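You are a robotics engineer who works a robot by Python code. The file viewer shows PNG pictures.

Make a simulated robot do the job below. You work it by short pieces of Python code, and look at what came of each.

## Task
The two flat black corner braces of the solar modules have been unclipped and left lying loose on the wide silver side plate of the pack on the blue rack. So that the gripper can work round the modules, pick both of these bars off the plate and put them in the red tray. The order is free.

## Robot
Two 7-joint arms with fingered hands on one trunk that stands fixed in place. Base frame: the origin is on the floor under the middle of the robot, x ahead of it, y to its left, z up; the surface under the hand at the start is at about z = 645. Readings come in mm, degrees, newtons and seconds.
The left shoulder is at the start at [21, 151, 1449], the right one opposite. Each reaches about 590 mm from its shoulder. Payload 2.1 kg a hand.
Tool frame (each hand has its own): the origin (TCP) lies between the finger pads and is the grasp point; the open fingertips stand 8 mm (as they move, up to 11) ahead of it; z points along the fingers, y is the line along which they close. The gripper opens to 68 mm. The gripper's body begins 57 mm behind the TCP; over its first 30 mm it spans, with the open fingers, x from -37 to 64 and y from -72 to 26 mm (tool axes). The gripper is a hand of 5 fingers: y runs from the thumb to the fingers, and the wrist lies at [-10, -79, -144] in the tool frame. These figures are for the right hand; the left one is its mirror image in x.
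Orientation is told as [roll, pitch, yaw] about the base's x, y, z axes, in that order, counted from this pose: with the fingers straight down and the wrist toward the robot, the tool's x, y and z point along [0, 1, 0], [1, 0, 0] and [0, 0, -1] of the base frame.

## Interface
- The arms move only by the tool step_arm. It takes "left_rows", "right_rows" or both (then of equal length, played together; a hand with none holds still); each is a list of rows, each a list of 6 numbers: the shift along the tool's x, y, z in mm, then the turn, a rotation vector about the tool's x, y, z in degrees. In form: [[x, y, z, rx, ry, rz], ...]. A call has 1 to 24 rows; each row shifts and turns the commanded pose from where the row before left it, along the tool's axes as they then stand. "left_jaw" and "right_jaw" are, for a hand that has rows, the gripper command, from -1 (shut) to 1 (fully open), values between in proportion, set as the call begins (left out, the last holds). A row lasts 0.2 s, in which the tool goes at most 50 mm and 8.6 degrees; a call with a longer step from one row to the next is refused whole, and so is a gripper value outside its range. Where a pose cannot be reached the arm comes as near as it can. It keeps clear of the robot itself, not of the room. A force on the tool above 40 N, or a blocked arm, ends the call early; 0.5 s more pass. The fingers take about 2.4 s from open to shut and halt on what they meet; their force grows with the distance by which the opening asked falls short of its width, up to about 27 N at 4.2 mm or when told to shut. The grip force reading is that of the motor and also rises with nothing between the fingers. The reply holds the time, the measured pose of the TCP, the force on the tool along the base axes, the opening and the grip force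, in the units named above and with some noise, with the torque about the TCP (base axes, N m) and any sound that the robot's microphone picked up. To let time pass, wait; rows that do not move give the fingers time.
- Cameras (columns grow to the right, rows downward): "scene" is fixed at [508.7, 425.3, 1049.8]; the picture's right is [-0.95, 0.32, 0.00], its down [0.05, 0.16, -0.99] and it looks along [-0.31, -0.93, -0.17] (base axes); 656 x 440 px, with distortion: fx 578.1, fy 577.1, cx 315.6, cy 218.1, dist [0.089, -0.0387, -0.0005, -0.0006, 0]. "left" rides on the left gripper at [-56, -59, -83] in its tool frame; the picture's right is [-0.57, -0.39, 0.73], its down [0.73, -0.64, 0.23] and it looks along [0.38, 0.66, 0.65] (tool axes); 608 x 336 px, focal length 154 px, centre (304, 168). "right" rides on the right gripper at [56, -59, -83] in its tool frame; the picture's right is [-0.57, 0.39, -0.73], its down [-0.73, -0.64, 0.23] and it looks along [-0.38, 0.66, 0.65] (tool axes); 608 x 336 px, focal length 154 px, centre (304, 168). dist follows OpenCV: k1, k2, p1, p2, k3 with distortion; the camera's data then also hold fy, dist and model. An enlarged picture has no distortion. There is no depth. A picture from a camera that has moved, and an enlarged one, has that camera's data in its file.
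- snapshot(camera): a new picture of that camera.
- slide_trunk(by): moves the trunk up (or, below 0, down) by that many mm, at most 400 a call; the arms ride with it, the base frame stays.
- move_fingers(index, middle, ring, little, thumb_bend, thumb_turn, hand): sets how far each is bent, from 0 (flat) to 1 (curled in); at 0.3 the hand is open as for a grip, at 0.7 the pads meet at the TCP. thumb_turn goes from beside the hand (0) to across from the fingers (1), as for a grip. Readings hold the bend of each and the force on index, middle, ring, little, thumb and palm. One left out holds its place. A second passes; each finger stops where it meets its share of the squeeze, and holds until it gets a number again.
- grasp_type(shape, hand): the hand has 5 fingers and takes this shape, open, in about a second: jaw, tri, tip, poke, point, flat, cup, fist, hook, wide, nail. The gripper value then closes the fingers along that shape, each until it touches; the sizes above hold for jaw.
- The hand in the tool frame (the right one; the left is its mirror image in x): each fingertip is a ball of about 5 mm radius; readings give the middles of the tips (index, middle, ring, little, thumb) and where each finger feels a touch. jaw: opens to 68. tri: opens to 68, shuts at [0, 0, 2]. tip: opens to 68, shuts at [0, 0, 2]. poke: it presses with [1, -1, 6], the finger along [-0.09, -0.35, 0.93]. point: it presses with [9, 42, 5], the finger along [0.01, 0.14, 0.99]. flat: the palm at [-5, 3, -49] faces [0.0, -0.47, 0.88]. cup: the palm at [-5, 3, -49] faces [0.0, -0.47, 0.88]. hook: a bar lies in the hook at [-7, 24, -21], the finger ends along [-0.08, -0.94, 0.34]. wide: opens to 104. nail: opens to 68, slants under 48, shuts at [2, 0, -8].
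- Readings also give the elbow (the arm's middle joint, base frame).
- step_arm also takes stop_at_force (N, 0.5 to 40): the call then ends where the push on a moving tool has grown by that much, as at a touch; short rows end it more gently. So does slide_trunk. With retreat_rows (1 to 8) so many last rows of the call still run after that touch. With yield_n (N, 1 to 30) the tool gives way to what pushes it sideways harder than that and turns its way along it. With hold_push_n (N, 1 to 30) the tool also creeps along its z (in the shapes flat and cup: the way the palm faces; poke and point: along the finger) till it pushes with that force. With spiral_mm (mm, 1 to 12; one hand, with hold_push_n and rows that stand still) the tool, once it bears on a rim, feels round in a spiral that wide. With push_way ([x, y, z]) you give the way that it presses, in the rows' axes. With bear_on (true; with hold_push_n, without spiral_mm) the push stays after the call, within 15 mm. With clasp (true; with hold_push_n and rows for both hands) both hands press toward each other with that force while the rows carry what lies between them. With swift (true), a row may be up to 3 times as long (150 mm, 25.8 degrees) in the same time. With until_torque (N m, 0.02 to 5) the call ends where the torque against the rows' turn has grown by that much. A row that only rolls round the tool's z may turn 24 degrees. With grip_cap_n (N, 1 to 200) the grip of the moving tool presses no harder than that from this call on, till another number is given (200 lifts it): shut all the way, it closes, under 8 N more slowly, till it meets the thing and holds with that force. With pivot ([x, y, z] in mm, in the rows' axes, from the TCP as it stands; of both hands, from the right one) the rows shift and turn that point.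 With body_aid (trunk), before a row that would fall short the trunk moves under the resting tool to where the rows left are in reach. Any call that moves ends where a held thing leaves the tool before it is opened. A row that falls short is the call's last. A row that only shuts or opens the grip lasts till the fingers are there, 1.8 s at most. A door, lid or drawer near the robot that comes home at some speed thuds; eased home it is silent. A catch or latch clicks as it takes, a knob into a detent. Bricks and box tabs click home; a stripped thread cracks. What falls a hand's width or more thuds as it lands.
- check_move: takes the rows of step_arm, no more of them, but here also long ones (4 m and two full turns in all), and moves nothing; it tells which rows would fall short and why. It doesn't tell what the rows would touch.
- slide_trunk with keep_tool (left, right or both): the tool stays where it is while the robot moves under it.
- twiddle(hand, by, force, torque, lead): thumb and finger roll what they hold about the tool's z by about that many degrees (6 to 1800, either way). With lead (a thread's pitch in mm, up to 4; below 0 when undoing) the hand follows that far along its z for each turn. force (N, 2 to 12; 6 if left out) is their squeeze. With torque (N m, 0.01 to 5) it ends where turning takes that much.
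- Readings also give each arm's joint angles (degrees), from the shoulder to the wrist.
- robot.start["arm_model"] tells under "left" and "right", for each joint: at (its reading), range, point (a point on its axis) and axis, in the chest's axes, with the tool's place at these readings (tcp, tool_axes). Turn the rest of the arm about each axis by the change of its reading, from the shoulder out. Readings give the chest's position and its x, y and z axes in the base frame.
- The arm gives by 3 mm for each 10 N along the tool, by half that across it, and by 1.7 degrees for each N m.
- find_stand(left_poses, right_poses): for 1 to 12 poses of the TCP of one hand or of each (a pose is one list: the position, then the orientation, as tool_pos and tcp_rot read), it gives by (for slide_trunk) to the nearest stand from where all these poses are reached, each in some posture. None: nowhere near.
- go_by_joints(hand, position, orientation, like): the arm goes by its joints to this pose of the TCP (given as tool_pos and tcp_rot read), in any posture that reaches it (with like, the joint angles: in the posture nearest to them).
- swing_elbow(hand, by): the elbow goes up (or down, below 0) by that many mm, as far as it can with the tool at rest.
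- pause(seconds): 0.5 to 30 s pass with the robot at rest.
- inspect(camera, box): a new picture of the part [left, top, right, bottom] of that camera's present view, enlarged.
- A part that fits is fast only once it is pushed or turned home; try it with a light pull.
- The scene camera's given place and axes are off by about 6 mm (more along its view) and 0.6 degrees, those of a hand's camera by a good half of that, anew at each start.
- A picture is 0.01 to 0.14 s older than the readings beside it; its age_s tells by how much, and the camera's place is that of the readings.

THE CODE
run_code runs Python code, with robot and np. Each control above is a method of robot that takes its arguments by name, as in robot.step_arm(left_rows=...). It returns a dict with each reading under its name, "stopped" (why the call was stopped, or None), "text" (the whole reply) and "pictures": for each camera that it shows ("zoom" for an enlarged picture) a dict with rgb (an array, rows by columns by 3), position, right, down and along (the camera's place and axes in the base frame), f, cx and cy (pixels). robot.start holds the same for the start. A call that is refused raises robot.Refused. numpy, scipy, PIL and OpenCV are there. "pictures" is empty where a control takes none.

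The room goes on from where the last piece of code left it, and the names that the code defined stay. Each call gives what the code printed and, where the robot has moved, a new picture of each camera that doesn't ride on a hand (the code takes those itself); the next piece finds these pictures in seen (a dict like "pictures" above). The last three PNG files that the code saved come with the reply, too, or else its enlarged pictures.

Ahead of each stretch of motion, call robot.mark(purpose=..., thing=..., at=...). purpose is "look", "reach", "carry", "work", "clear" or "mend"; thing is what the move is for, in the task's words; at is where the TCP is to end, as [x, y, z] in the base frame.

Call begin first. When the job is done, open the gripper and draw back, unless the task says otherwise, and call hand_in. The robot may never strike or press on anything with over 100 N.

Request:
begin()

```text
The code runs in /workdir/runs/start0.
time: 0.0
left_tool_pos: [205.7, -24.0, 1080.3]
left_tcp_rot: [0.1, 0.1, -0.1]
left_force: [0.5, -0.3, 0.7]
left_ft_torque: [0.0, -0.04, 0.01]
left_gripper_width: 67.7
left_grasp_force: 0.0
left_shape: jaw
left_bend: [0.3, 0.3, 0.3, 0.3, 0.3, 0.97]
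left_finger forces: [0.0, 0.0, 0.0, 0.1, 0.1, 0.0]
left_fingertips: [[-4.1, 38.2, 2.7], [7.4, 38.9, 2.9], [18.7, 39.0, -0.1], [27.5, 37.5, -13.1], [0.5, -39.1, 1.3]]
left_joint angles: [-0.1, 9.8, -62.0, 104.4, -28.8, -78.5, 64.5]
left_elbow: [31.5, 164.6, 1231.0]
right_tool_pos: [102.9, -397.3, 1126.5]
right_tcp_rot: [0.2, 0.0, 0.1]
right_force: [-0.2, 0.0, -0.1]
right_ft_torque: [0.01, 0.01, 0.03]
right_gripper_width: 67.7
right_grasp_force: 0.1
right_shape: jaw
right_bend: [0.3, 0.3, 0.3, 0.3, 0.3, 0.97]
right_finger forces: [0.0, 0.0, 0.1, 0.1, 0.0, 0.0]
right_fingertips: [[4.0, 38.6, 2.3], [-6.5, 39.0, 2.5], [-18.2, 39.7, -0.1], [-27.8, 37.3, -11.4], [1.1, -39.2, 1.3]]
right_joint angles: [-36.1, 17.2, 61.9, 99.2, 69.5, -70.8, -56.2]
right_elbow: [-90.9, -237.5, 1277.1]
trunk travel left (down, up): [-688.0, 216.0]
chest position: [2.4, -2.2, 1449.2]
chest axes: [[1.0, 0.0, -0.0059], [0.0, 1.0, 0.0016], [0.0059, -0.0016, 1.0]]
at 0 s; pictures: scene
```

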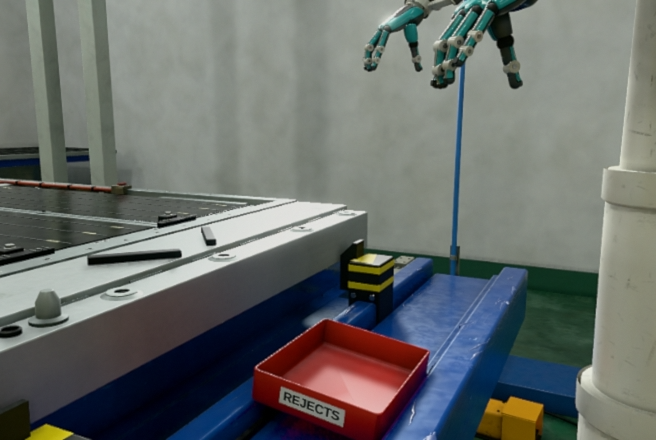

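```python
import numpy as np, json
from PIL import Image
s=robot.start
print({k:(v if k not in('pictures','text') else '..') for k,v in s.items()})
def save(p,name,scale=1):
    im=Image.fromarray(np.asarray(p['rgb']).astype('uint8'))
    if scale!=1: im=im.resize((int(im.width*scale),int(im.height*scale)),Image.LANCZOS)
    im.save(name)
def meta(p): return {k:v for k,v in p.items() if k!='rgb'}
z=robot.inspect(camera='scene',box=[60,190,260,324]); Z1=z['pictures']['zoom']; print(meta(Z1),Z1['rgb'].shape); save(Z1,'z1.png')
l=robot.snapshot(camera='left'); L0=l['pictures']['left']; print(meta(L0)); save(L0,'l.png',2)
r=robot.snapshot(camera='right'); R0=r['pictures']['right']; print(meta(R0)); save(R0,'r.png',2)
```

```text
{'stopped': None, 'text': '..', 'time': 0.0, 'left_tool_pos': [205.7, -24.0, 1080.3], 'left_tcp_rot': [0.1, 0.1, -0.1], 'left_force': [0.5, -0.3, 0.7], 'left_ft_torque': [0.0, -0.04, 0.01], 'left_gripper_width': 67.7, 'left_grasp_force': 0.0, 'left_shape': 'jaw', 'left_bend': [0.3, 0.3, 0.3, 0.3, 0.3, 0.97], 'left_finger forces': [0.0, 0.0, 0.0, 0.1, 0.1, 0.0], 'left_fingertips': [[-4.1, 38.2, 2.7], [7.4, 38.9, 2.9], [18.7, 39.0, -0.1], [27.5, 37.5, -13.1], [0.5, -39.1, 1.3]], 'left_joint angles': [-0.1, 9.8, -62.0, 104.4, -28.8, -78.5, 64.5], 'left_elbow': [31.5, 164.6, 1231.0], 'right_tool_pos': [102.9, -397.3, 1126.5], 'right_tcp_rot': [0.2, 0.0, 0.1], 'right_force': [-0.2, 0.0, -0.1], 'right_ft_torque': [0.01, 0.01, 0.03], 'right_gripper_width': 67.7, 'right_grasp_force': 0.1, 'right_shape': 'jaw', 'right_bend': [0.3, 0.3, 0.3, 0.3, 0.3, 0.97], 'right_finger forces': [0.0, 0.0, 0.1, 0.1, 0.0, 0.0], 'right_fingertips': [[4.0, 38.6, 2.3], [-6.5, 39.0, 2.5], [-18.2, 39.7, -0.1], [-27.8, 37.3, -11.4], [1.1, -39.2, 1.3]], 'right_joint angles': [-36.1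, 17.2, 61.9, 99.2, 69.5, -70.8, -56.2], 'right_elbow': [-90.9, -237.5, 1277.1], 'trunk travel left (down, up)': [-688.0, 216.0], 'chest position': [2.4, -2.2, 1449.2], 'chest axes': [[1.0, 0.0, -0.0059], [0.0, 1.0, 0.0016], [0.0059, -0.0016, 1.0]], 'pictures': '..', 'arm_model': {'left': {'at': [-0.09, 9.85, -61.95, 104.35, -28.77, -78.52, 64.54], 'range': [[-66.0, 170.0], [-23.0, 147.0], [-147.0, 147.0], [2.0, 144.0], [-164.0, 164.0], [-115.0, 115.0], [-172.0, 172.0]], 'point': [[19.0, 94.1, 0.1], [19.0, 153.2, 0.0], [18.9, 164.3, -64.6], [30.7, 168.2, -219.1], [63.0, 109.8, -237.8], [125.5, -11.5, -224.3], [158.8, -11.6, -268.0]], 'axis': [[0.0, -1.0, 0.0016], [1.0, 0.0, -0.0009], [0.0009, -0.1694, 0.9856], [-0.8826, -0.4634, -0.0789], [-0.4556, 0.8847, -0.0991], [-0.718, -0.431, -0.5466], [-0.6064, 0.0018, 0.7951]], 'slides': [False, False, False, False, False, False, False], 'tcp': [205.5, -21.7, -367.6], 'tool_axes': [[0.0001, 1.0, -0.0022], [1.0, -0.0001, 0.0058], [0.0058, -0.0022, -1.0]]}, 'right': {'at': [-36.08, 17.16, 61.86, 99.23, 69.52, -70.79, -56.16], 'range': [[-66.0, 170.0], [-23.0, 147.0], [-147.0, 147.0], [2.0, 144.0], [-164.0, 164.0], [-115.0, 115.0], [-172.0, 172.0]], 'point': [[19.0, -89.3, 0.4], [19.0, -148.5, 0.5], [-17.9, -167.9, -50.1], [-90.3, -234.6, -169.8], [-62.3, -296.0, -185.6], [22.4, -403.5, -177.5], [55.7, -403.6, -221.3]], 'axis': [[0.0, -1.0, 0.0016], [-0.8086, 0.001, 0.5884], [-0.5622, -0.2963, -0.7721], [-0.6311, -0.4496, 0.6321], [0.6177, -0.7842, 0.059], [-0.6603, -0.558, -0.5027], [0.6066, -0.0016, -0.795]], 'slides': [False, False, False, False, False, False, False], 'tcp': [102.5, -393.9, -320.9], 'tool_axes': [[-0.0001, 1.0, -0.0021], [1.0, 0.0001, 0.006], [0.006, -0.0021, -1.0]]}}}
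{'position': array([ 508.7,  425.3, 1049.8]), 'right': array([-0.948 ,  0.3184,  0.    ]), 'down': array([ 0.0531,  0.158 , -0.986 ]), 'along': array([-0.3139, -0.9347, -0.1667]), 'f': 1917.3, 'cx': 836.6, 'cy': 93.1, 'age_s': 0.115} (444, 656, 3)
{'position': array([ 148. ,  -80.8, 1162.4]), 'right': array([-0.3876, -0.5662, -0.7275]), 'down': array([-0.6417,  0.7323, -0.228 ]), 'along': array([ 0.6618,  0.3785, -0.6472]), 'f': 154.1, 'cx': 304.0, 'cy': 168.0, 'age_s': 0.123}
{'position': array([  43.5, -339.3, 1209.4]), 'right': array([ 0.3874, -0.5668,  0.727 ]), 'down': array([-0.6401, -0.733 , -0.2303]), 'along': array([ 0.6634, -0.3761, -0.6468]), 'f': 154.1, 'cx': 304.0, 'cy': 168.0, 'age_s': 0.11}
at 0 s; pictures: z1.png, l.png, r.png
```

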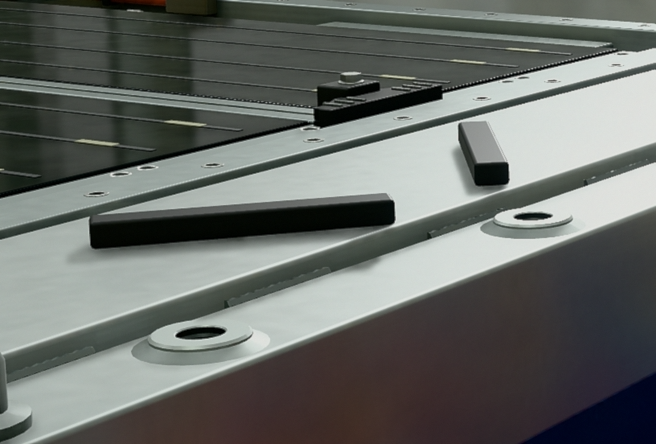

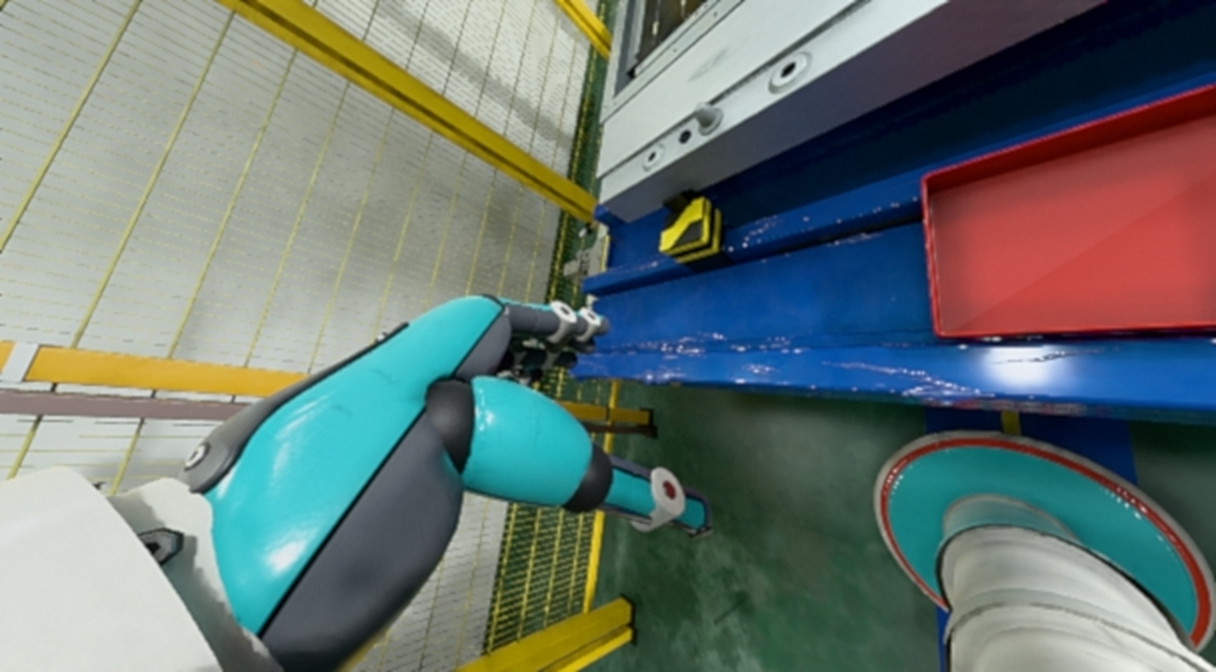

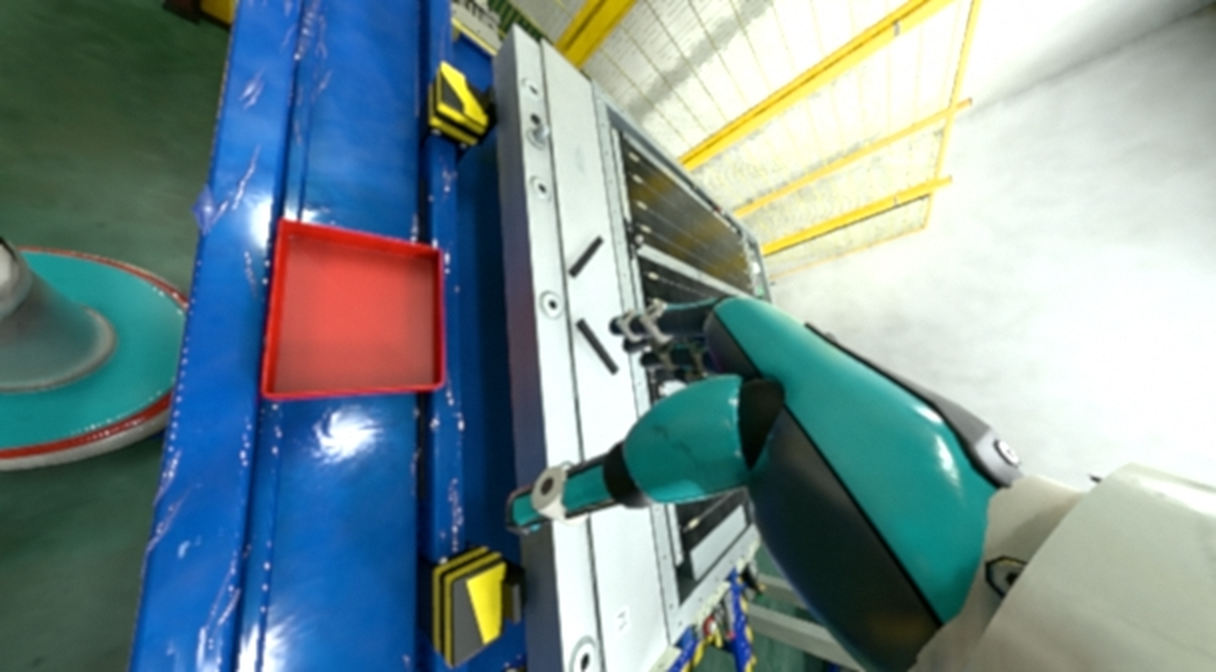

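```python
z=robot.inspect(camera='right',box=[240,105,350,205]); ZR=z['pictures']['zoom']; print(meta(ZR),ZR['rgb'].shape); save(ZR,'zr.png',2)
z=robot.inspect(camera='scene',box=[78,215,228,285]); Z2=z['pictures']['zoom']; print(meta(Z2),Z2['rgb'].shape); save(Z2,'z2.png',2)
S0=robot.snapshot(camera='scene')['pictures']['scene']; print(meta(S0)); save(S0,'s.png',2)
```

```text
{'position': array([  43.5, -339.3, 1209.4]), 'right': array([ 0.3874, -0.5668,  0.727 ]), 'down': array([-0.6401, -0.733 , -0.2303]), 'along': array([ 0.6634, -0.3761, -0.6468]), 'f': 517.7, 'cx': 334.2, 'cy': 211.7, 'age_s': 0.11} (336, 608, 3)
{'position': array([ 508.7,  425.3, 1049.8]), 'right': array([-0.948 ,  0.3184,  0.    ]), 'down': array([ 0.0531,  0.158 , -0.986 ]), 'along': array([-0.3139, -0.9347, -0.1667]), 'f': 2580.7, 'cx': 1045.7, 'cy': 79.7, 'age_s': 0.115} (444, 656, 3)
{'position': array([ 508.7,  425.3, 1049.8]), 'right': array([-0.948 ,  0.3184,  0.    ]), 'down': array([ 0.0531,  0.158 , -0.986 ]), 'along': array([-0.3139, -0.9347, -0.1667]), 'f': 578.1, 'cx': 315.6, 'cy': 218.1, 'fy': 577.1, 'dist': array([ 0.089 , -0.0387, -0.0005, -0.0006,  0.    ]), 'model': 'radial', 'age_s': 0.115}
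at 0 s; pictures: zr.png, z2.png, s.png
```

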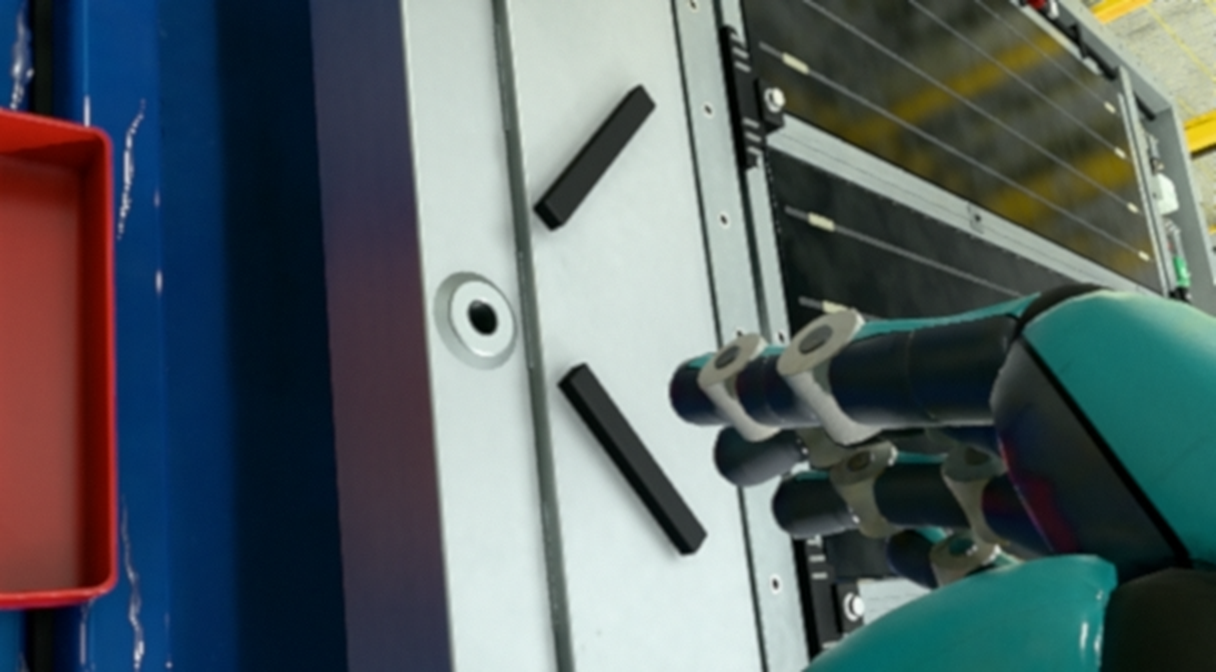

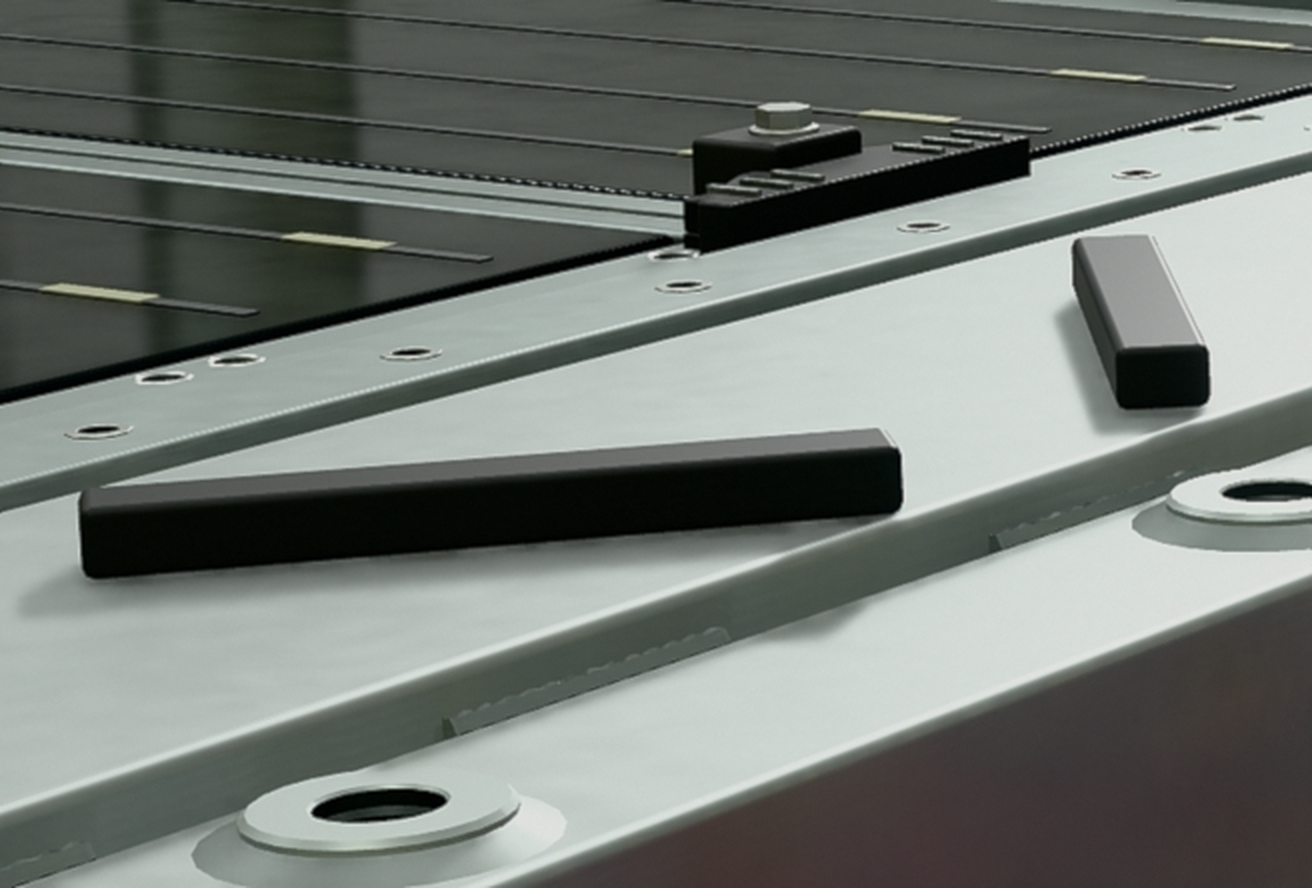

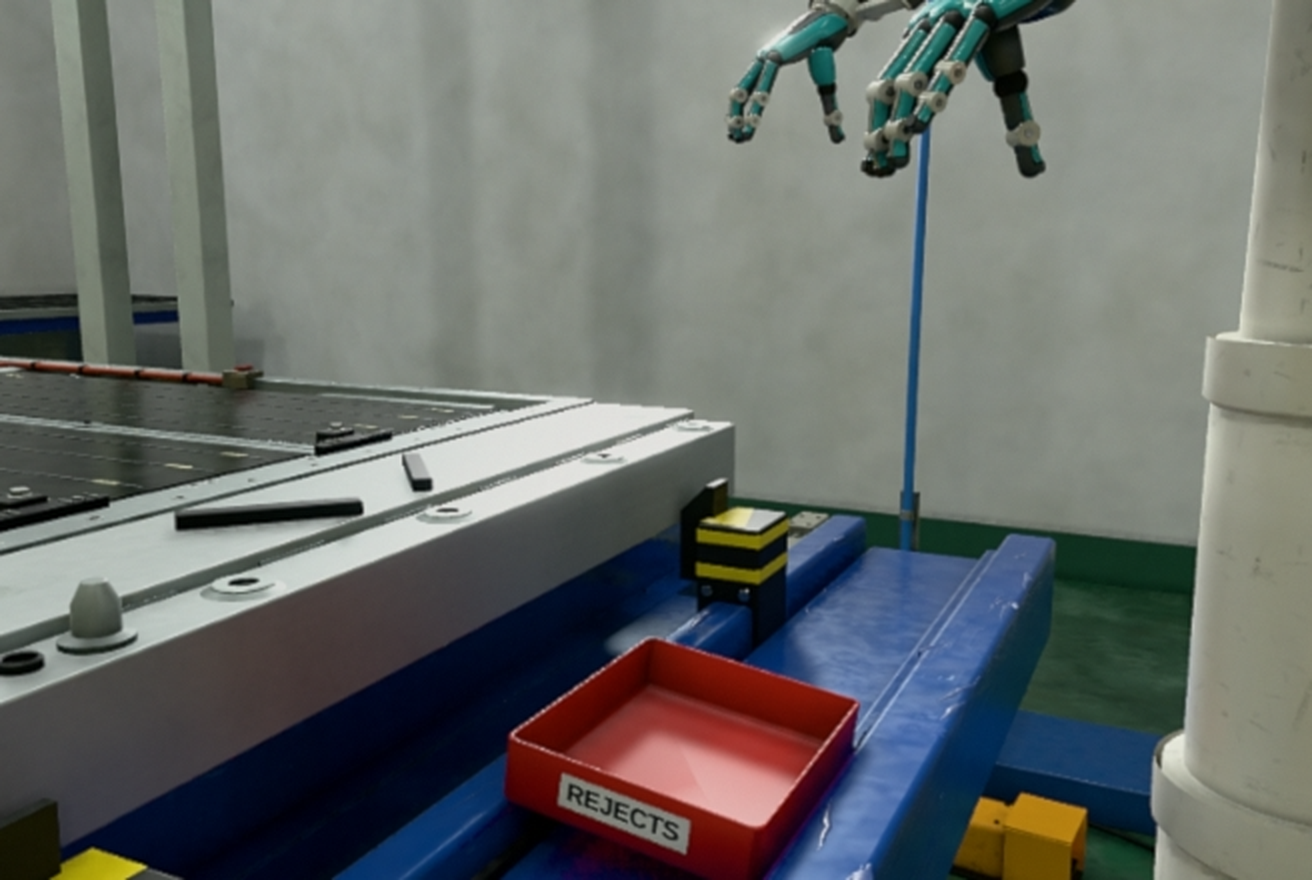

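```python
import cv2
def ray(p,u,v):
    if 'dist' in p and p.get('dist') is not None:
        K=np.array([[p['f'],0,p['cx']],[0,p.get('fy',p['f']),p['cy']],[0,0,1]])
        x,y=cv2.undistortPoints(np.array([[[u,v]]],float),K,np.array(p['dist'],float))[0,0]
    else: x=(u-p['cx'])/p['f']; y=(v-p['cy'])/p['f']
    d=np.array(p['right'])*x+np.array(p['down'])*y+np.array(p['along'])
    return np.array(p['position'],float),d/np.linalg.norm(d)
def r2(p,u,v,s=2): return ray(p,(u+.5)/s-.5,(v+.5)/s-.5)
def tri(*rays):
    A=np.zeros((3,3));b=np.zeros(3)
    for o,d in rays:
        M=np.eye(3)-np.outer(d,d);A+=M;b+=M@o
    X=np.linalg.solve(A,b)
    return X.round(1),[round(float(np.linalg.norm(np.cross(X-o,d))),1) for o,d in rays]
def onz(r,z): o,d=r; return (o+d*(z-o[2])/d[2]).round(1)
def proj(p,X):
    v=np.array(X,float)-p['position']; x=v@p['right']/(v@p['along']); y=v@p['down']/(v@p['along'])
    if p.get('dist') is not None:
        k=p['dist']; r=x*x+y*y; m=1+k[0]*r+k[1]*r*r
        x,y=x*m+2*k[2]*x*y+k[3]*(r+2*x*x), y*m+k[2]*(r+2*y*y)+2*k[3]*x*y
    return np.array([p['cx']+p['f']*x,p['cy']+p.get('fy',p['f'])*y])
for n,a,b in [('A near-robot, +y',(900,449),(544,201)),('A near-robot -y',(884,429),(563,221)),('A far +y',(88,508),(640,85)),('A far -y',(82,491),(656,103)),
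 ('B1',(1115,348),(583,364)),('B2',(1208,346),(569,381)),('B3',(1078,238),(706,535)),('B4',(1153,236),(692,552)),
 ('ring',(1272,490),(482,318)),('bolt',(783,105),(855,606)),('hole',(922,227),(775,583)),('hole2',(411,353),(724,219)),('hole3',(99,430),(708,109))]:
    print(n,tri(r2(Z2,*a),r2(ZR,*b)))
print('tray')
for n,a,b in [('c1',(511,735),(441,250)),('c2',(651,637),(443,385)),('c3',(858,703),(265,397)),('c4',(757,830),(280,219))]:
    print(n,tri(r2(S0,*a),r2(R0,*b)))
print(tri(r2(S0,511,735),r2(R0,441,250),r2(L0,923,178)))
print(tri(r2(S0,757,830),r2(R0,280,219),r2(L0,938,337)))
print('ring0',tri(r2(Z2,380,803),r2(R0,541,187),r2(L0,789,70)),tri(r2(Z2,380,803),r2(L0,789,70)))
print('floor',tri(r2(S0,651,683),r2(R0,433,380)))
```

```text
A near-robot, +y (array([ 429.9, -416.3,  861.3]), [2.0, 2.0])
A near-robot -y (array([ 431.2, -429.7,  862. ]), [1.9, 1.9])
A far +y (array([ 553.6, -410.7,  861.9]), [2.2, 2.2])
A far -y (array([ 555.4, -424.1,  862.2]), [1.6, 1.6])
B1 (array([ 384.3, -485.3,  860.5]), [3.5, 3.5])
B2 (array([ 368.5, -484.1,  860.8]), [2.6, 2.6])
B3 (array([ 376.3, -598.2,  860.6]), [2.9, 2.9])
B4 (array([ 361.5, -595.6,  860.5]), [3.2, 3.2])
ring (array([ 365.4, -436.6,  844.8]), [2.7, 2.7])
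bolt (array([ 424. , -710.2,  872.5]), [3.4, 3.4])
hole (array([ 400.8, -661.6,  853.7]), [2.4, 2.4])
hole2 (array([ 510. , -489.6,  876.2]), [7.9, 7.9])
hole3 (array([ 558. , -441.8,  876.4]), [7.9, 7.9])
tray
c1 (array([ 354.7, -272.8,  732.2]), [2.2, 2.2])
c2 (array([ 204.2, -424.1,  730.7]), [2.7, 2.7])
c3 (array([  81.7, -303.5,  707. ]), [3.2, 3.2])
c4 (array([ 233.4, -150.6,  708.4]), [4.5, 4.5])
(array([ 352.9, -274.5,  731.9]), [3.4, 2.5, 3.2])
(array([ 230.7, -152.1,  708. ]), [6.2, 3.7, 4.2])
ring0 (array([ 509.9, -289.3,  845.9]), [4.0, 4.3, 5.2]) (array([ 512.4, -296.4,  843. ]), [2.4, 2.4])
floor (array([ 209.6, -413.3,  697. ]), [1.0, 1.0])
at 0 s; pictures: none, as the robot has not moved
```

```python
def fs(**k):
    try:
        r=robot.find_stand(**k); return r
    except robot.Refused as e: return {'text':'REF '+str(e)}
for P in ([[492,-420,858,0,0,-87]],[[373,-541,858,0,0,-4]],[[220,-288,740,0,0,-45]],[[460,-420,858,0,0,-87]],[[373,-510,858,0,0,-4]]):
    r=fs(right_poses=P); print(P,{k:v for k,v in r.items() if k!='pictures'})
```

```text
[[492, -420, 858, 0, 0, -87]] {'stopped': None, 'text': 'by: None', 'by': None}
[[373, -541, 858, 0, 0, -4]] {'stopped': None, 'text': 'by: None', 'by': None}
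[[220, -288, 740, 0, 0, -45]] {'stopped': None, 'text': 'by: -300.0', 'by': -300.0}
[[460, -420, 858, 0, 0, -87]] {'stopped': None, 'text': 'by: None', 'by': None}
[[373, -510, 858, 0, 0, -4]] {'stopped': None, 'text': 'by: None', 'by': None}
at 0 s; pictures: scene
```

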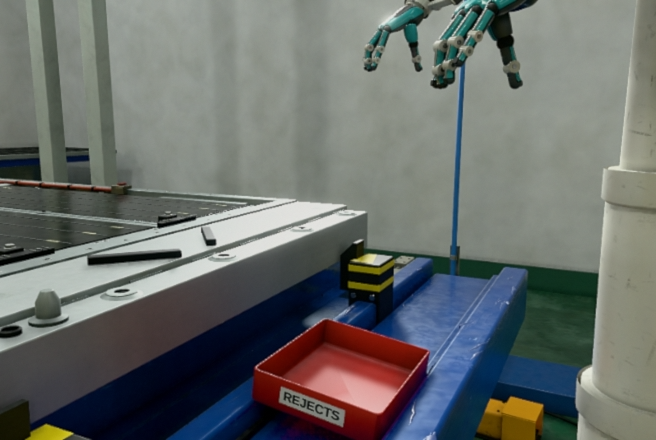

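```python
from scipy.spatial.transform import Rotation as Ro, Slerp
from scipy.optimize import least_squares, minimize
R00=np.array([[0,1,0],[1,0,0],[0,0,-1.]]).T
def rpy2R(r): return Ro.from_euler('xyz',r,degrees=True).as_matrix()@R00
def R2rpy(R): return Ro.from_matrix(R@R00.T).as_euler('xyz',degrees=True)
AM=s['arm_model']
def fk(q,hand='right'):
    m=AM[hand]; R=np.eye(3); t=np.zeros(3); pts=[]
    for i in range(7):
        a=np.array(m['axis'][i]); a=a/np.linalg.norm(a); p=np.array(m['point'][i])
        pts.append(R@p+t)
        Ri=Ro.from_rotvec(a*np.radians(q[i]-m['at'][i])).as_matrix()
        t=t+R@(p-Ri@p); R=R@Ri
    return R@np.array(m['tcp'])+t, R@np.array(m['tool_axes']).T, np.array(pts)
p,R,pts=fk(s['right_joint angles']); print(p,R2rpy(R)); print((pts-p)@R)
print(np.linalg.norm(pts[3]-pts[1]),np.linalg.norm(pts[5]-pts[3]))
def graspR(yaw,lean,tip=0):
    # lean about the tool y (closing axis), tip about tool x
    return rpy2R([0,0,yaw])@Ro.from_euler('y',lean,degrees=True).as_matrix()@Ro.from_euler('x',tip,degrees=True).as_matrix()
import time
for nm,P,yaw,sg in (('A',[492,-420,858],-87,1),('B',[373,-541,858],-4,-1)):
  for tip in (0,-10,-20):
    out=[]
    for lean in (10,20,30,40,50):
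        R=graspR(yaw,sg*lean,tip)
        r=fs(right_poses=[list(P)+list(R2rpy(R))])
        w=np.array(P)+R@np.array([-10,-79,-144])
        out.append((lean,r.get('by'),round(np.linalg.norm(w[:2]-[21,-151]))))
    print(nm,tip,R[:,2].round(2),out)
```

```text
[ 102.27486969 -394.25737643 -320.80969345] [-0.18622533 -0.30075159  0.0157714 ]
[[ 303.93454507  -81.50706955 -322.63810555]
 [ 244.73440396  -81.52246548 -322.54575538]
 [ 225.46490064 -118.70306406 -272.10016608]
 [ 159.06783928 -191.77494421 -152.63741066]
 [  97.68913731 -163.90833629 -136.51890208]
 [  -9.89319674  -79.24055342 -143.86044496]
 [  -9.90448     -46.20337     -99.86043   ]]
219.91314413382412 203.19397170052622
A 0 [ 0.76  0.04 -0.64] [(10, None, 473), (20, None, 452), (30, -500.0, 432), (40, -500.0, 416), (50, -500.0, 402)]
A -10 [ 0.76 -0.13 -0.63] [(10, None, 465), (20, None, 446), (30, -500.0, 428), (40, -500.0, 413), (50, -600.0, 400)]
A -20 [ 0.74 -0.3  -0.6 ] [(10, None, 460), (20, None, 444), (30, -500.0, 429), (40, -600.0, 415), (50, -600.0, 404)]
B 0 [-0.05 -0.76 -0.64] [(10, None, 460), (20, None, 442), (30, None, 425), (40, -500.0, 410), (50, -500.0, 397)]
B -10 [ 0.12 -0.76 -0.63] [(10, None, 447), (20, None, 430), (30, -500.0, 414), (40, -500.0, 400), (50, -500.0, 388)]
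B -20 [ 0.29 -0.74 -0.6 ] [(10, None, 437), (20, None, 422), (30, -500.0, 408), (40, -500.0, 396), (50, -500.0, 385)]
at 0 s; pictures: scene
```

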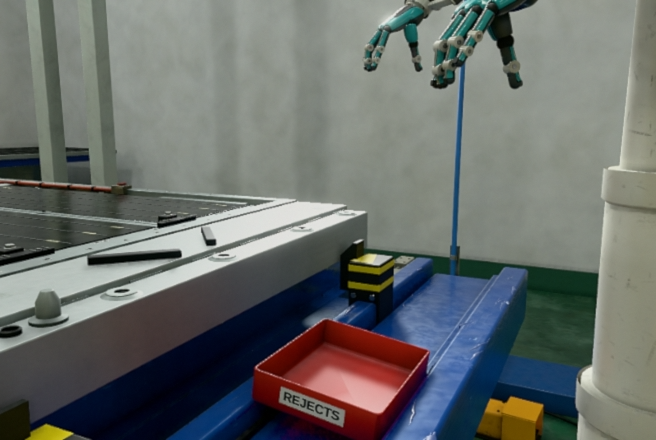

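```python
t0=time.time()
def maxreach(az,wz):
    lo,hi=380,520;by=None
    R=rpy2R([0,0,az])@Ro.from_euler('x',-20,degrees=True).as_matrix()
    for _ in range(6):
        m=(lo+hi)/2
        w=np.array([21+m*np.cos(np.radians(az)),-151+m*np.sin(np.radians(az)),wz])
        P=w-R@np.array([-10,-79,-144])
        r=fs(right_poses=[list(P)+list(R2rpy(R))])
        if r.get('by') is None: hi=m
        else: lo=m;by=r['by']
    return round(lo),by
for wz in (1449,1149,1000,949,849):
    print(wz,[maxreach(az,wz) for az in (0,-45,-90)],time.time()-t0)
```

```text
1449 [(402, 0.0), (402, 0.0), (402, 0.0)] 0.9597513675689697
1149 [(415, -300.0), (411, -300.0), (400, -300.0)] 1.8972861766815186
1000 [(435, -500.0), (424, -500.0), (398, -400.0)] 2.794834613800049
949 [(443, -600.0), (426, -500.0), (400, -500.0)] 3.6911585330963135
849 [(457, -600.0), (439, -600.0), (398, -600.0)] 4.60277247428894
at 0 s; pictures: scene
```

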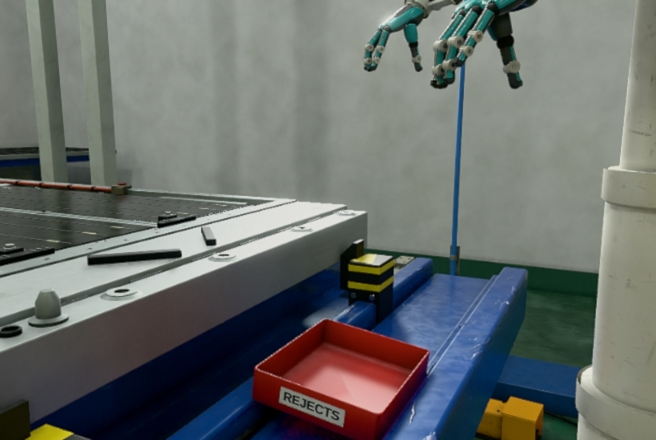

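```python
ZT=robot.inspect(camera='scene',box=[240,305,440,440])['pictures']['zoom']; save(ZT,'zt.png',2)
ZTR=robot.inspect(camera='right',box=[80,95,270,210])['pictures']['zoom']; save(ZTR,'ztr.png',2)
ZH=robot.inspect(camera='scene',box=[350,0,540,110])['pictures']['zoom']
im=cv2.resize(np.ascontiguousarray(ZH['rgb']),None,fx=2,fy=2,interpolation=cv2.INTER_CUBIC)
for h in ('left','right'):
    R=rpy2R(s[h+'_tcp_rot'])
    for t in s[h+'_fingertips']:
        u=proj(ZH,np.array(s[h+'_tool_pos'])+R@t)*2+.5
        cv2.circle(im,tuple(int(round(a)) for a in u),3,(255,0,0),-1)
Image.fromarray(im).save('zh.png')
```

```text
at 0 s; pictures: zt.png, ztr.png, zh.png
```

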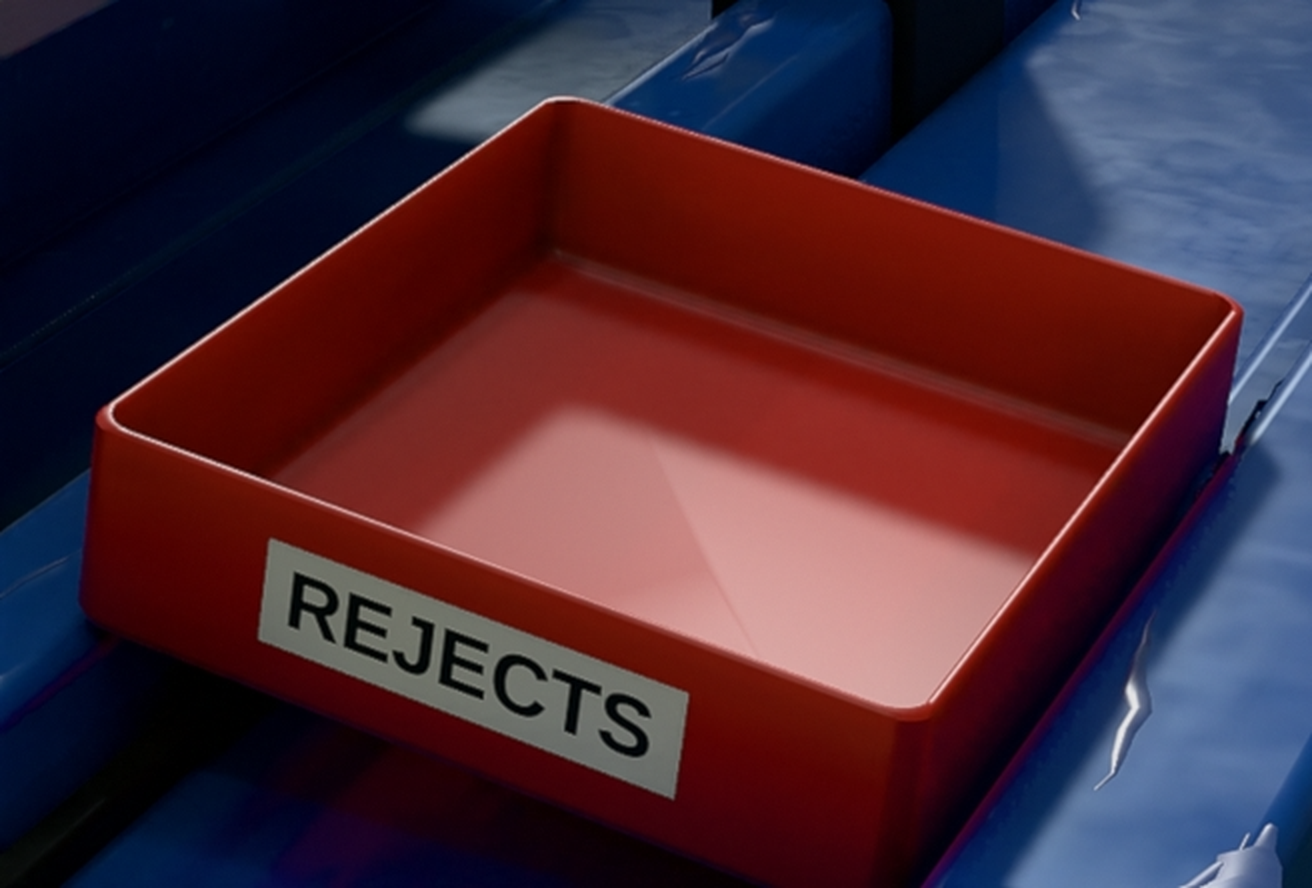

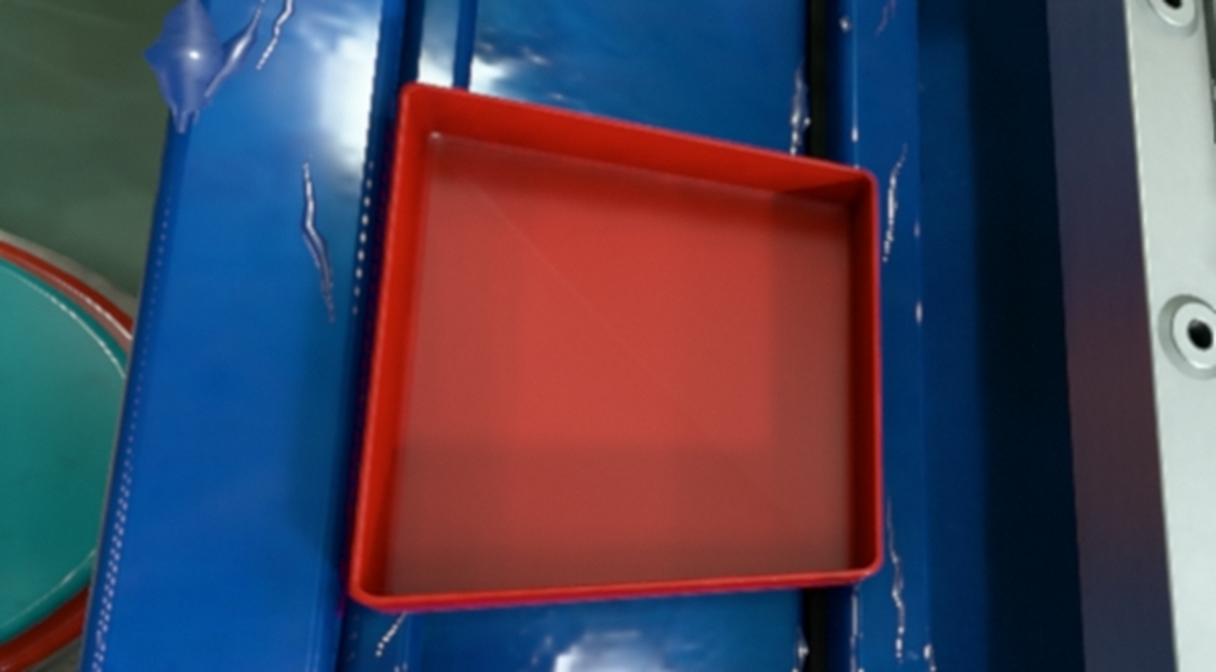

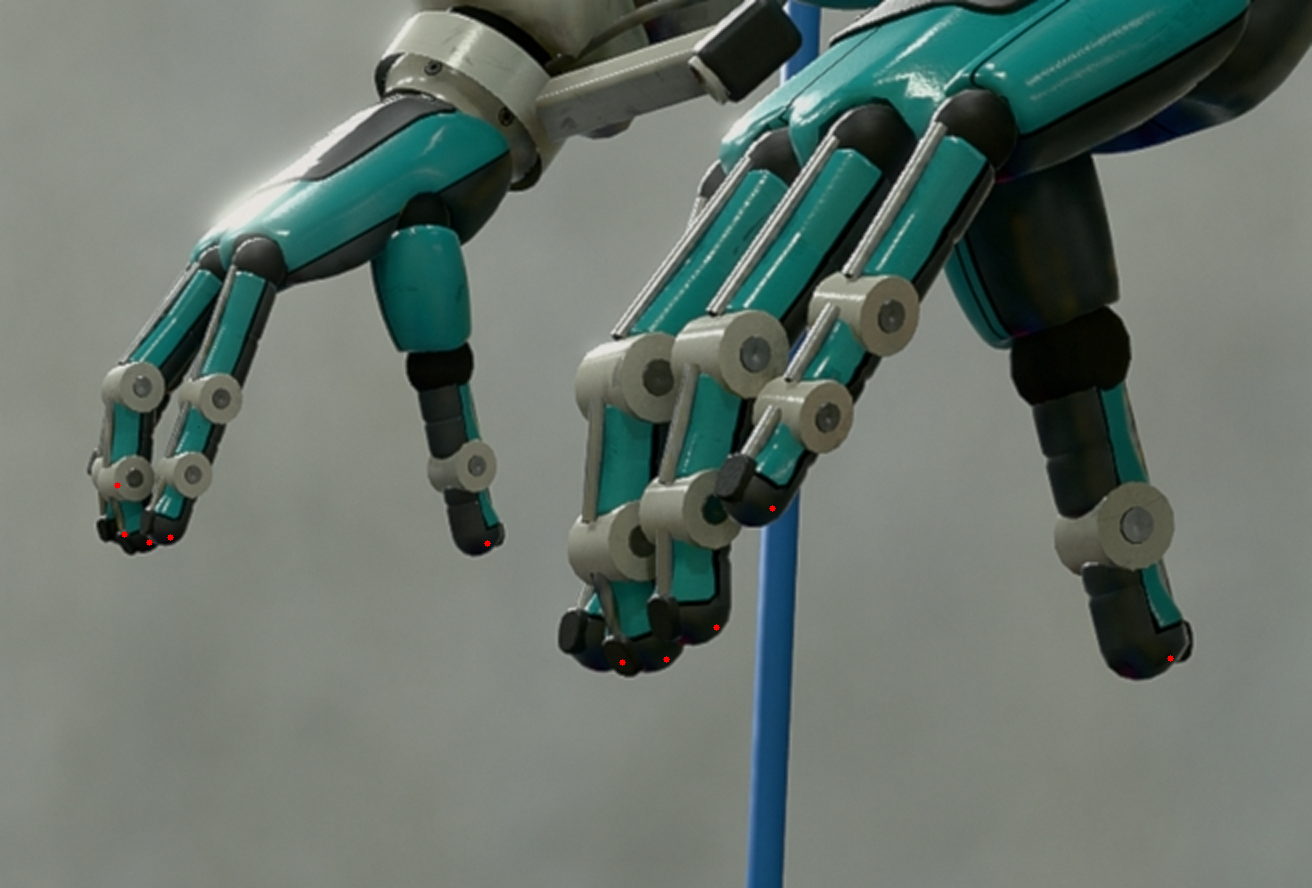

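```python
def row(P0,R0_,P1,R1):
    return list(map(float,R0_.T@(np.array(P1,float)-P0)))+list(map(float,Ro.from_matrix(R0_.T@R1).as_rotvec(degrees=True)))
Pc=np.array(s['right_tool_pos']); Rc=rpy2R(s['right_tcp_rot'])
for m in (395,402,408,414,420,430):
    az=-45
    R=rpy2R([0,0,az])@Ro.from_euler('x',-20,degrees=True).as_matrix()
    w=np.array([21+m*np.cos(np.radians(az)),-151+m*np.sin(np.radians(az)),1449])
    P=w-R@np.array([-10,-79,-144])
    r=robot.check_move(right_rows=[row(Pc,Rc,P,R)]); print(m,{k:v for k,v in r.items() if k not in('pictures',)})
for e in (2,10,20,30,40,50):
    q=list(s['right_joint angles']); q[3]=e; pts=fk(q)[2]; print(e,np.linalg.norm(pts[5]-pts[1]))
```

```text
395 {'stopped': None, 'text': 'every row is in reach\nright fingertips at the last pose, as now bent (base frame): [[423.0, -532.0, 1353.0], [416.0, -541.0, 1352.0], [407.0, -548.0, 1355.0], [396.0, -551.0, 1365.0], [369.0, -484.0, 1327.0]]', 'every row is in reach': '', 'right fingertips at the last pose, as now bent (base frame)': [[423.0, -532.0, 1353.0], [416.0, -541.0, 1352.0], [407.0, -548.0, 1355.0], [396.0, -551.0, 1365.0], [369.0, -484.0, 1327.0]]}
402 {'stopped': None, 'text': 'every row is in reach\nright fingertips at the last pose, as now bent (base frame): [[428.0, -537.0, 1353.0], [421.0, -546.0, 1352.0], [412.0, -553.0, 1355.0], [401.0, -556.0, 1365.0], [374.0, -489.0, 1327.0]]', 'every row is in reach': '', 'right fingertips at the last pose, as now bent (base frame)': [[428.0, -537.0, 1353.0], [421.0, -546.0, 1352.0], [412.0, -553.0, 1355.0], [401.0, -556.0, 1365.0], [374.0, -489.0, 1327.0]]}
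408 {'stopped': None, 'text': 'every row is in reach\nright fingertips at the last pose, as now bent (base frame): [[432.0, -541.0, 1353.0], [425.0, -550.0, 1352.0], [417.0, -557.0, 1355.0], [405.0, -560.0, 1365.0], [378.0, -493.0, 1327.0]]', 'every row is in reach': '', 'right fingertips at the last pose, as now bent (base frame)': [[432.0, -541.0, 1353.0], [425.0, -550.0, 1352.0], [417.0, -557.0, 1355.0], [405.0, -560.0, 1365.0], [378.0, -493.0, 1327.0]]}
414 {'stopped': None, 'text': 'every row is in reach\nright fingertips at the last pose, as now bent (base frame): [[436.0, -546.0, 1353.0], [429.0, -554.0, 1352.0], [421.0, -562.0, 1355.0], [410.0, -564.0, 1365.0], [382.0, -497.0, 1327.0]]', 'every row is in reach': '', 'right fingertips at the last pose, as now bent (base frame)': [[436.0, -546.0, 1353.0], [429.0, -554.0, 1352.0], [421.0, -562.0, 1355.0], [410.0, -564.0, 1365.0], [382.0, -497.0, 1327.0]]}
420 {'stopped': None, 'text': 'every row is in reach\nright fingertips at the last pose, as now bent (base frame): [[440.0, -550.0, 1353.0], [434.0, -559.0, 1352.0], [425.0, -566.0, 1355.0], [414.0, -568.0, 1366.0], [386.0, -501.0, 1327.0]]', 'every row is in reach': '', 'right fingertips at the last pose, as now bent (base frame)': [[440.0, -550.0, 1353.0], [434.0, -559.0, 1352.0], [425.0, -566.0, 1355.0], [414.0, -568.0, 1366.0], [386.0, -501.0, 1327.0]]}
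430 {'stopped': None, 'text': 'right hand would fall short: row 1 (row 1: the arm is stretched; short by 6.0 mm and 1.0 degrees; no clear posture reaches the last pose from here; with body_aid the robot looks for a place from which the rows are in reach)\nright fingertips at the last pose, as now bent (base frame): [[448.0, -557.0, 1353.0], [441.0, -566.0, 1352.0], [432.0, -573.0, 1355.0], [421.0, -576.0, 1366.0], [393.0, -509.0, 1327.0]]', 'right hand would fall short': 'row 1 (row 1: the arm is stretched; short by 6.0 mm and 1.0 degrees; no clear posture reaches the last pose from here; with body_aid the robot looks for a place from which the rows are in reach)', 'right fingertips at the last pose, as now bent (base frame)': [[448.0, -557.0, 1353.0], [441.0, -566.0, 1352.0], [432.0, -573.0, 1355.0], [421.0, -576.0, 1366.0], [393.0, -509.0, 1327.0]]}
2 420.8814444828351
10 422.87874402304766
20 422.4825322083596
30 418.8760333390095
40 412.0868275673507
50 402.166847161131
at 0 s; pictures: scene
```

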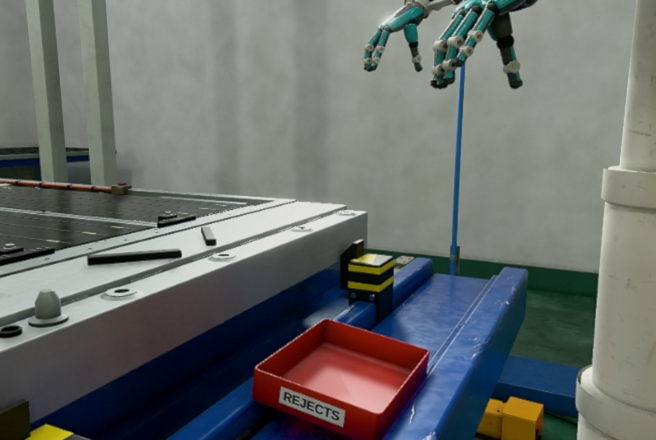

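```python
ZA=robot.inspect(camera='right',box=[243,100,344,156])['pictures']['zoom']; save(ZA,'za.png',2)
ZB=robot.inspect(camera='right',box=[250,145,351,201])['pictures']['zoom']; save(ZB,'zb.png',2)
ZL=robot.inspect(camera='left',box=[300,10,500,180])['pictures']['zoom']; save(ZL,'zl.png',2)
```

```text
at 0 s; pictures: za.png, zb.png, zl.png
```

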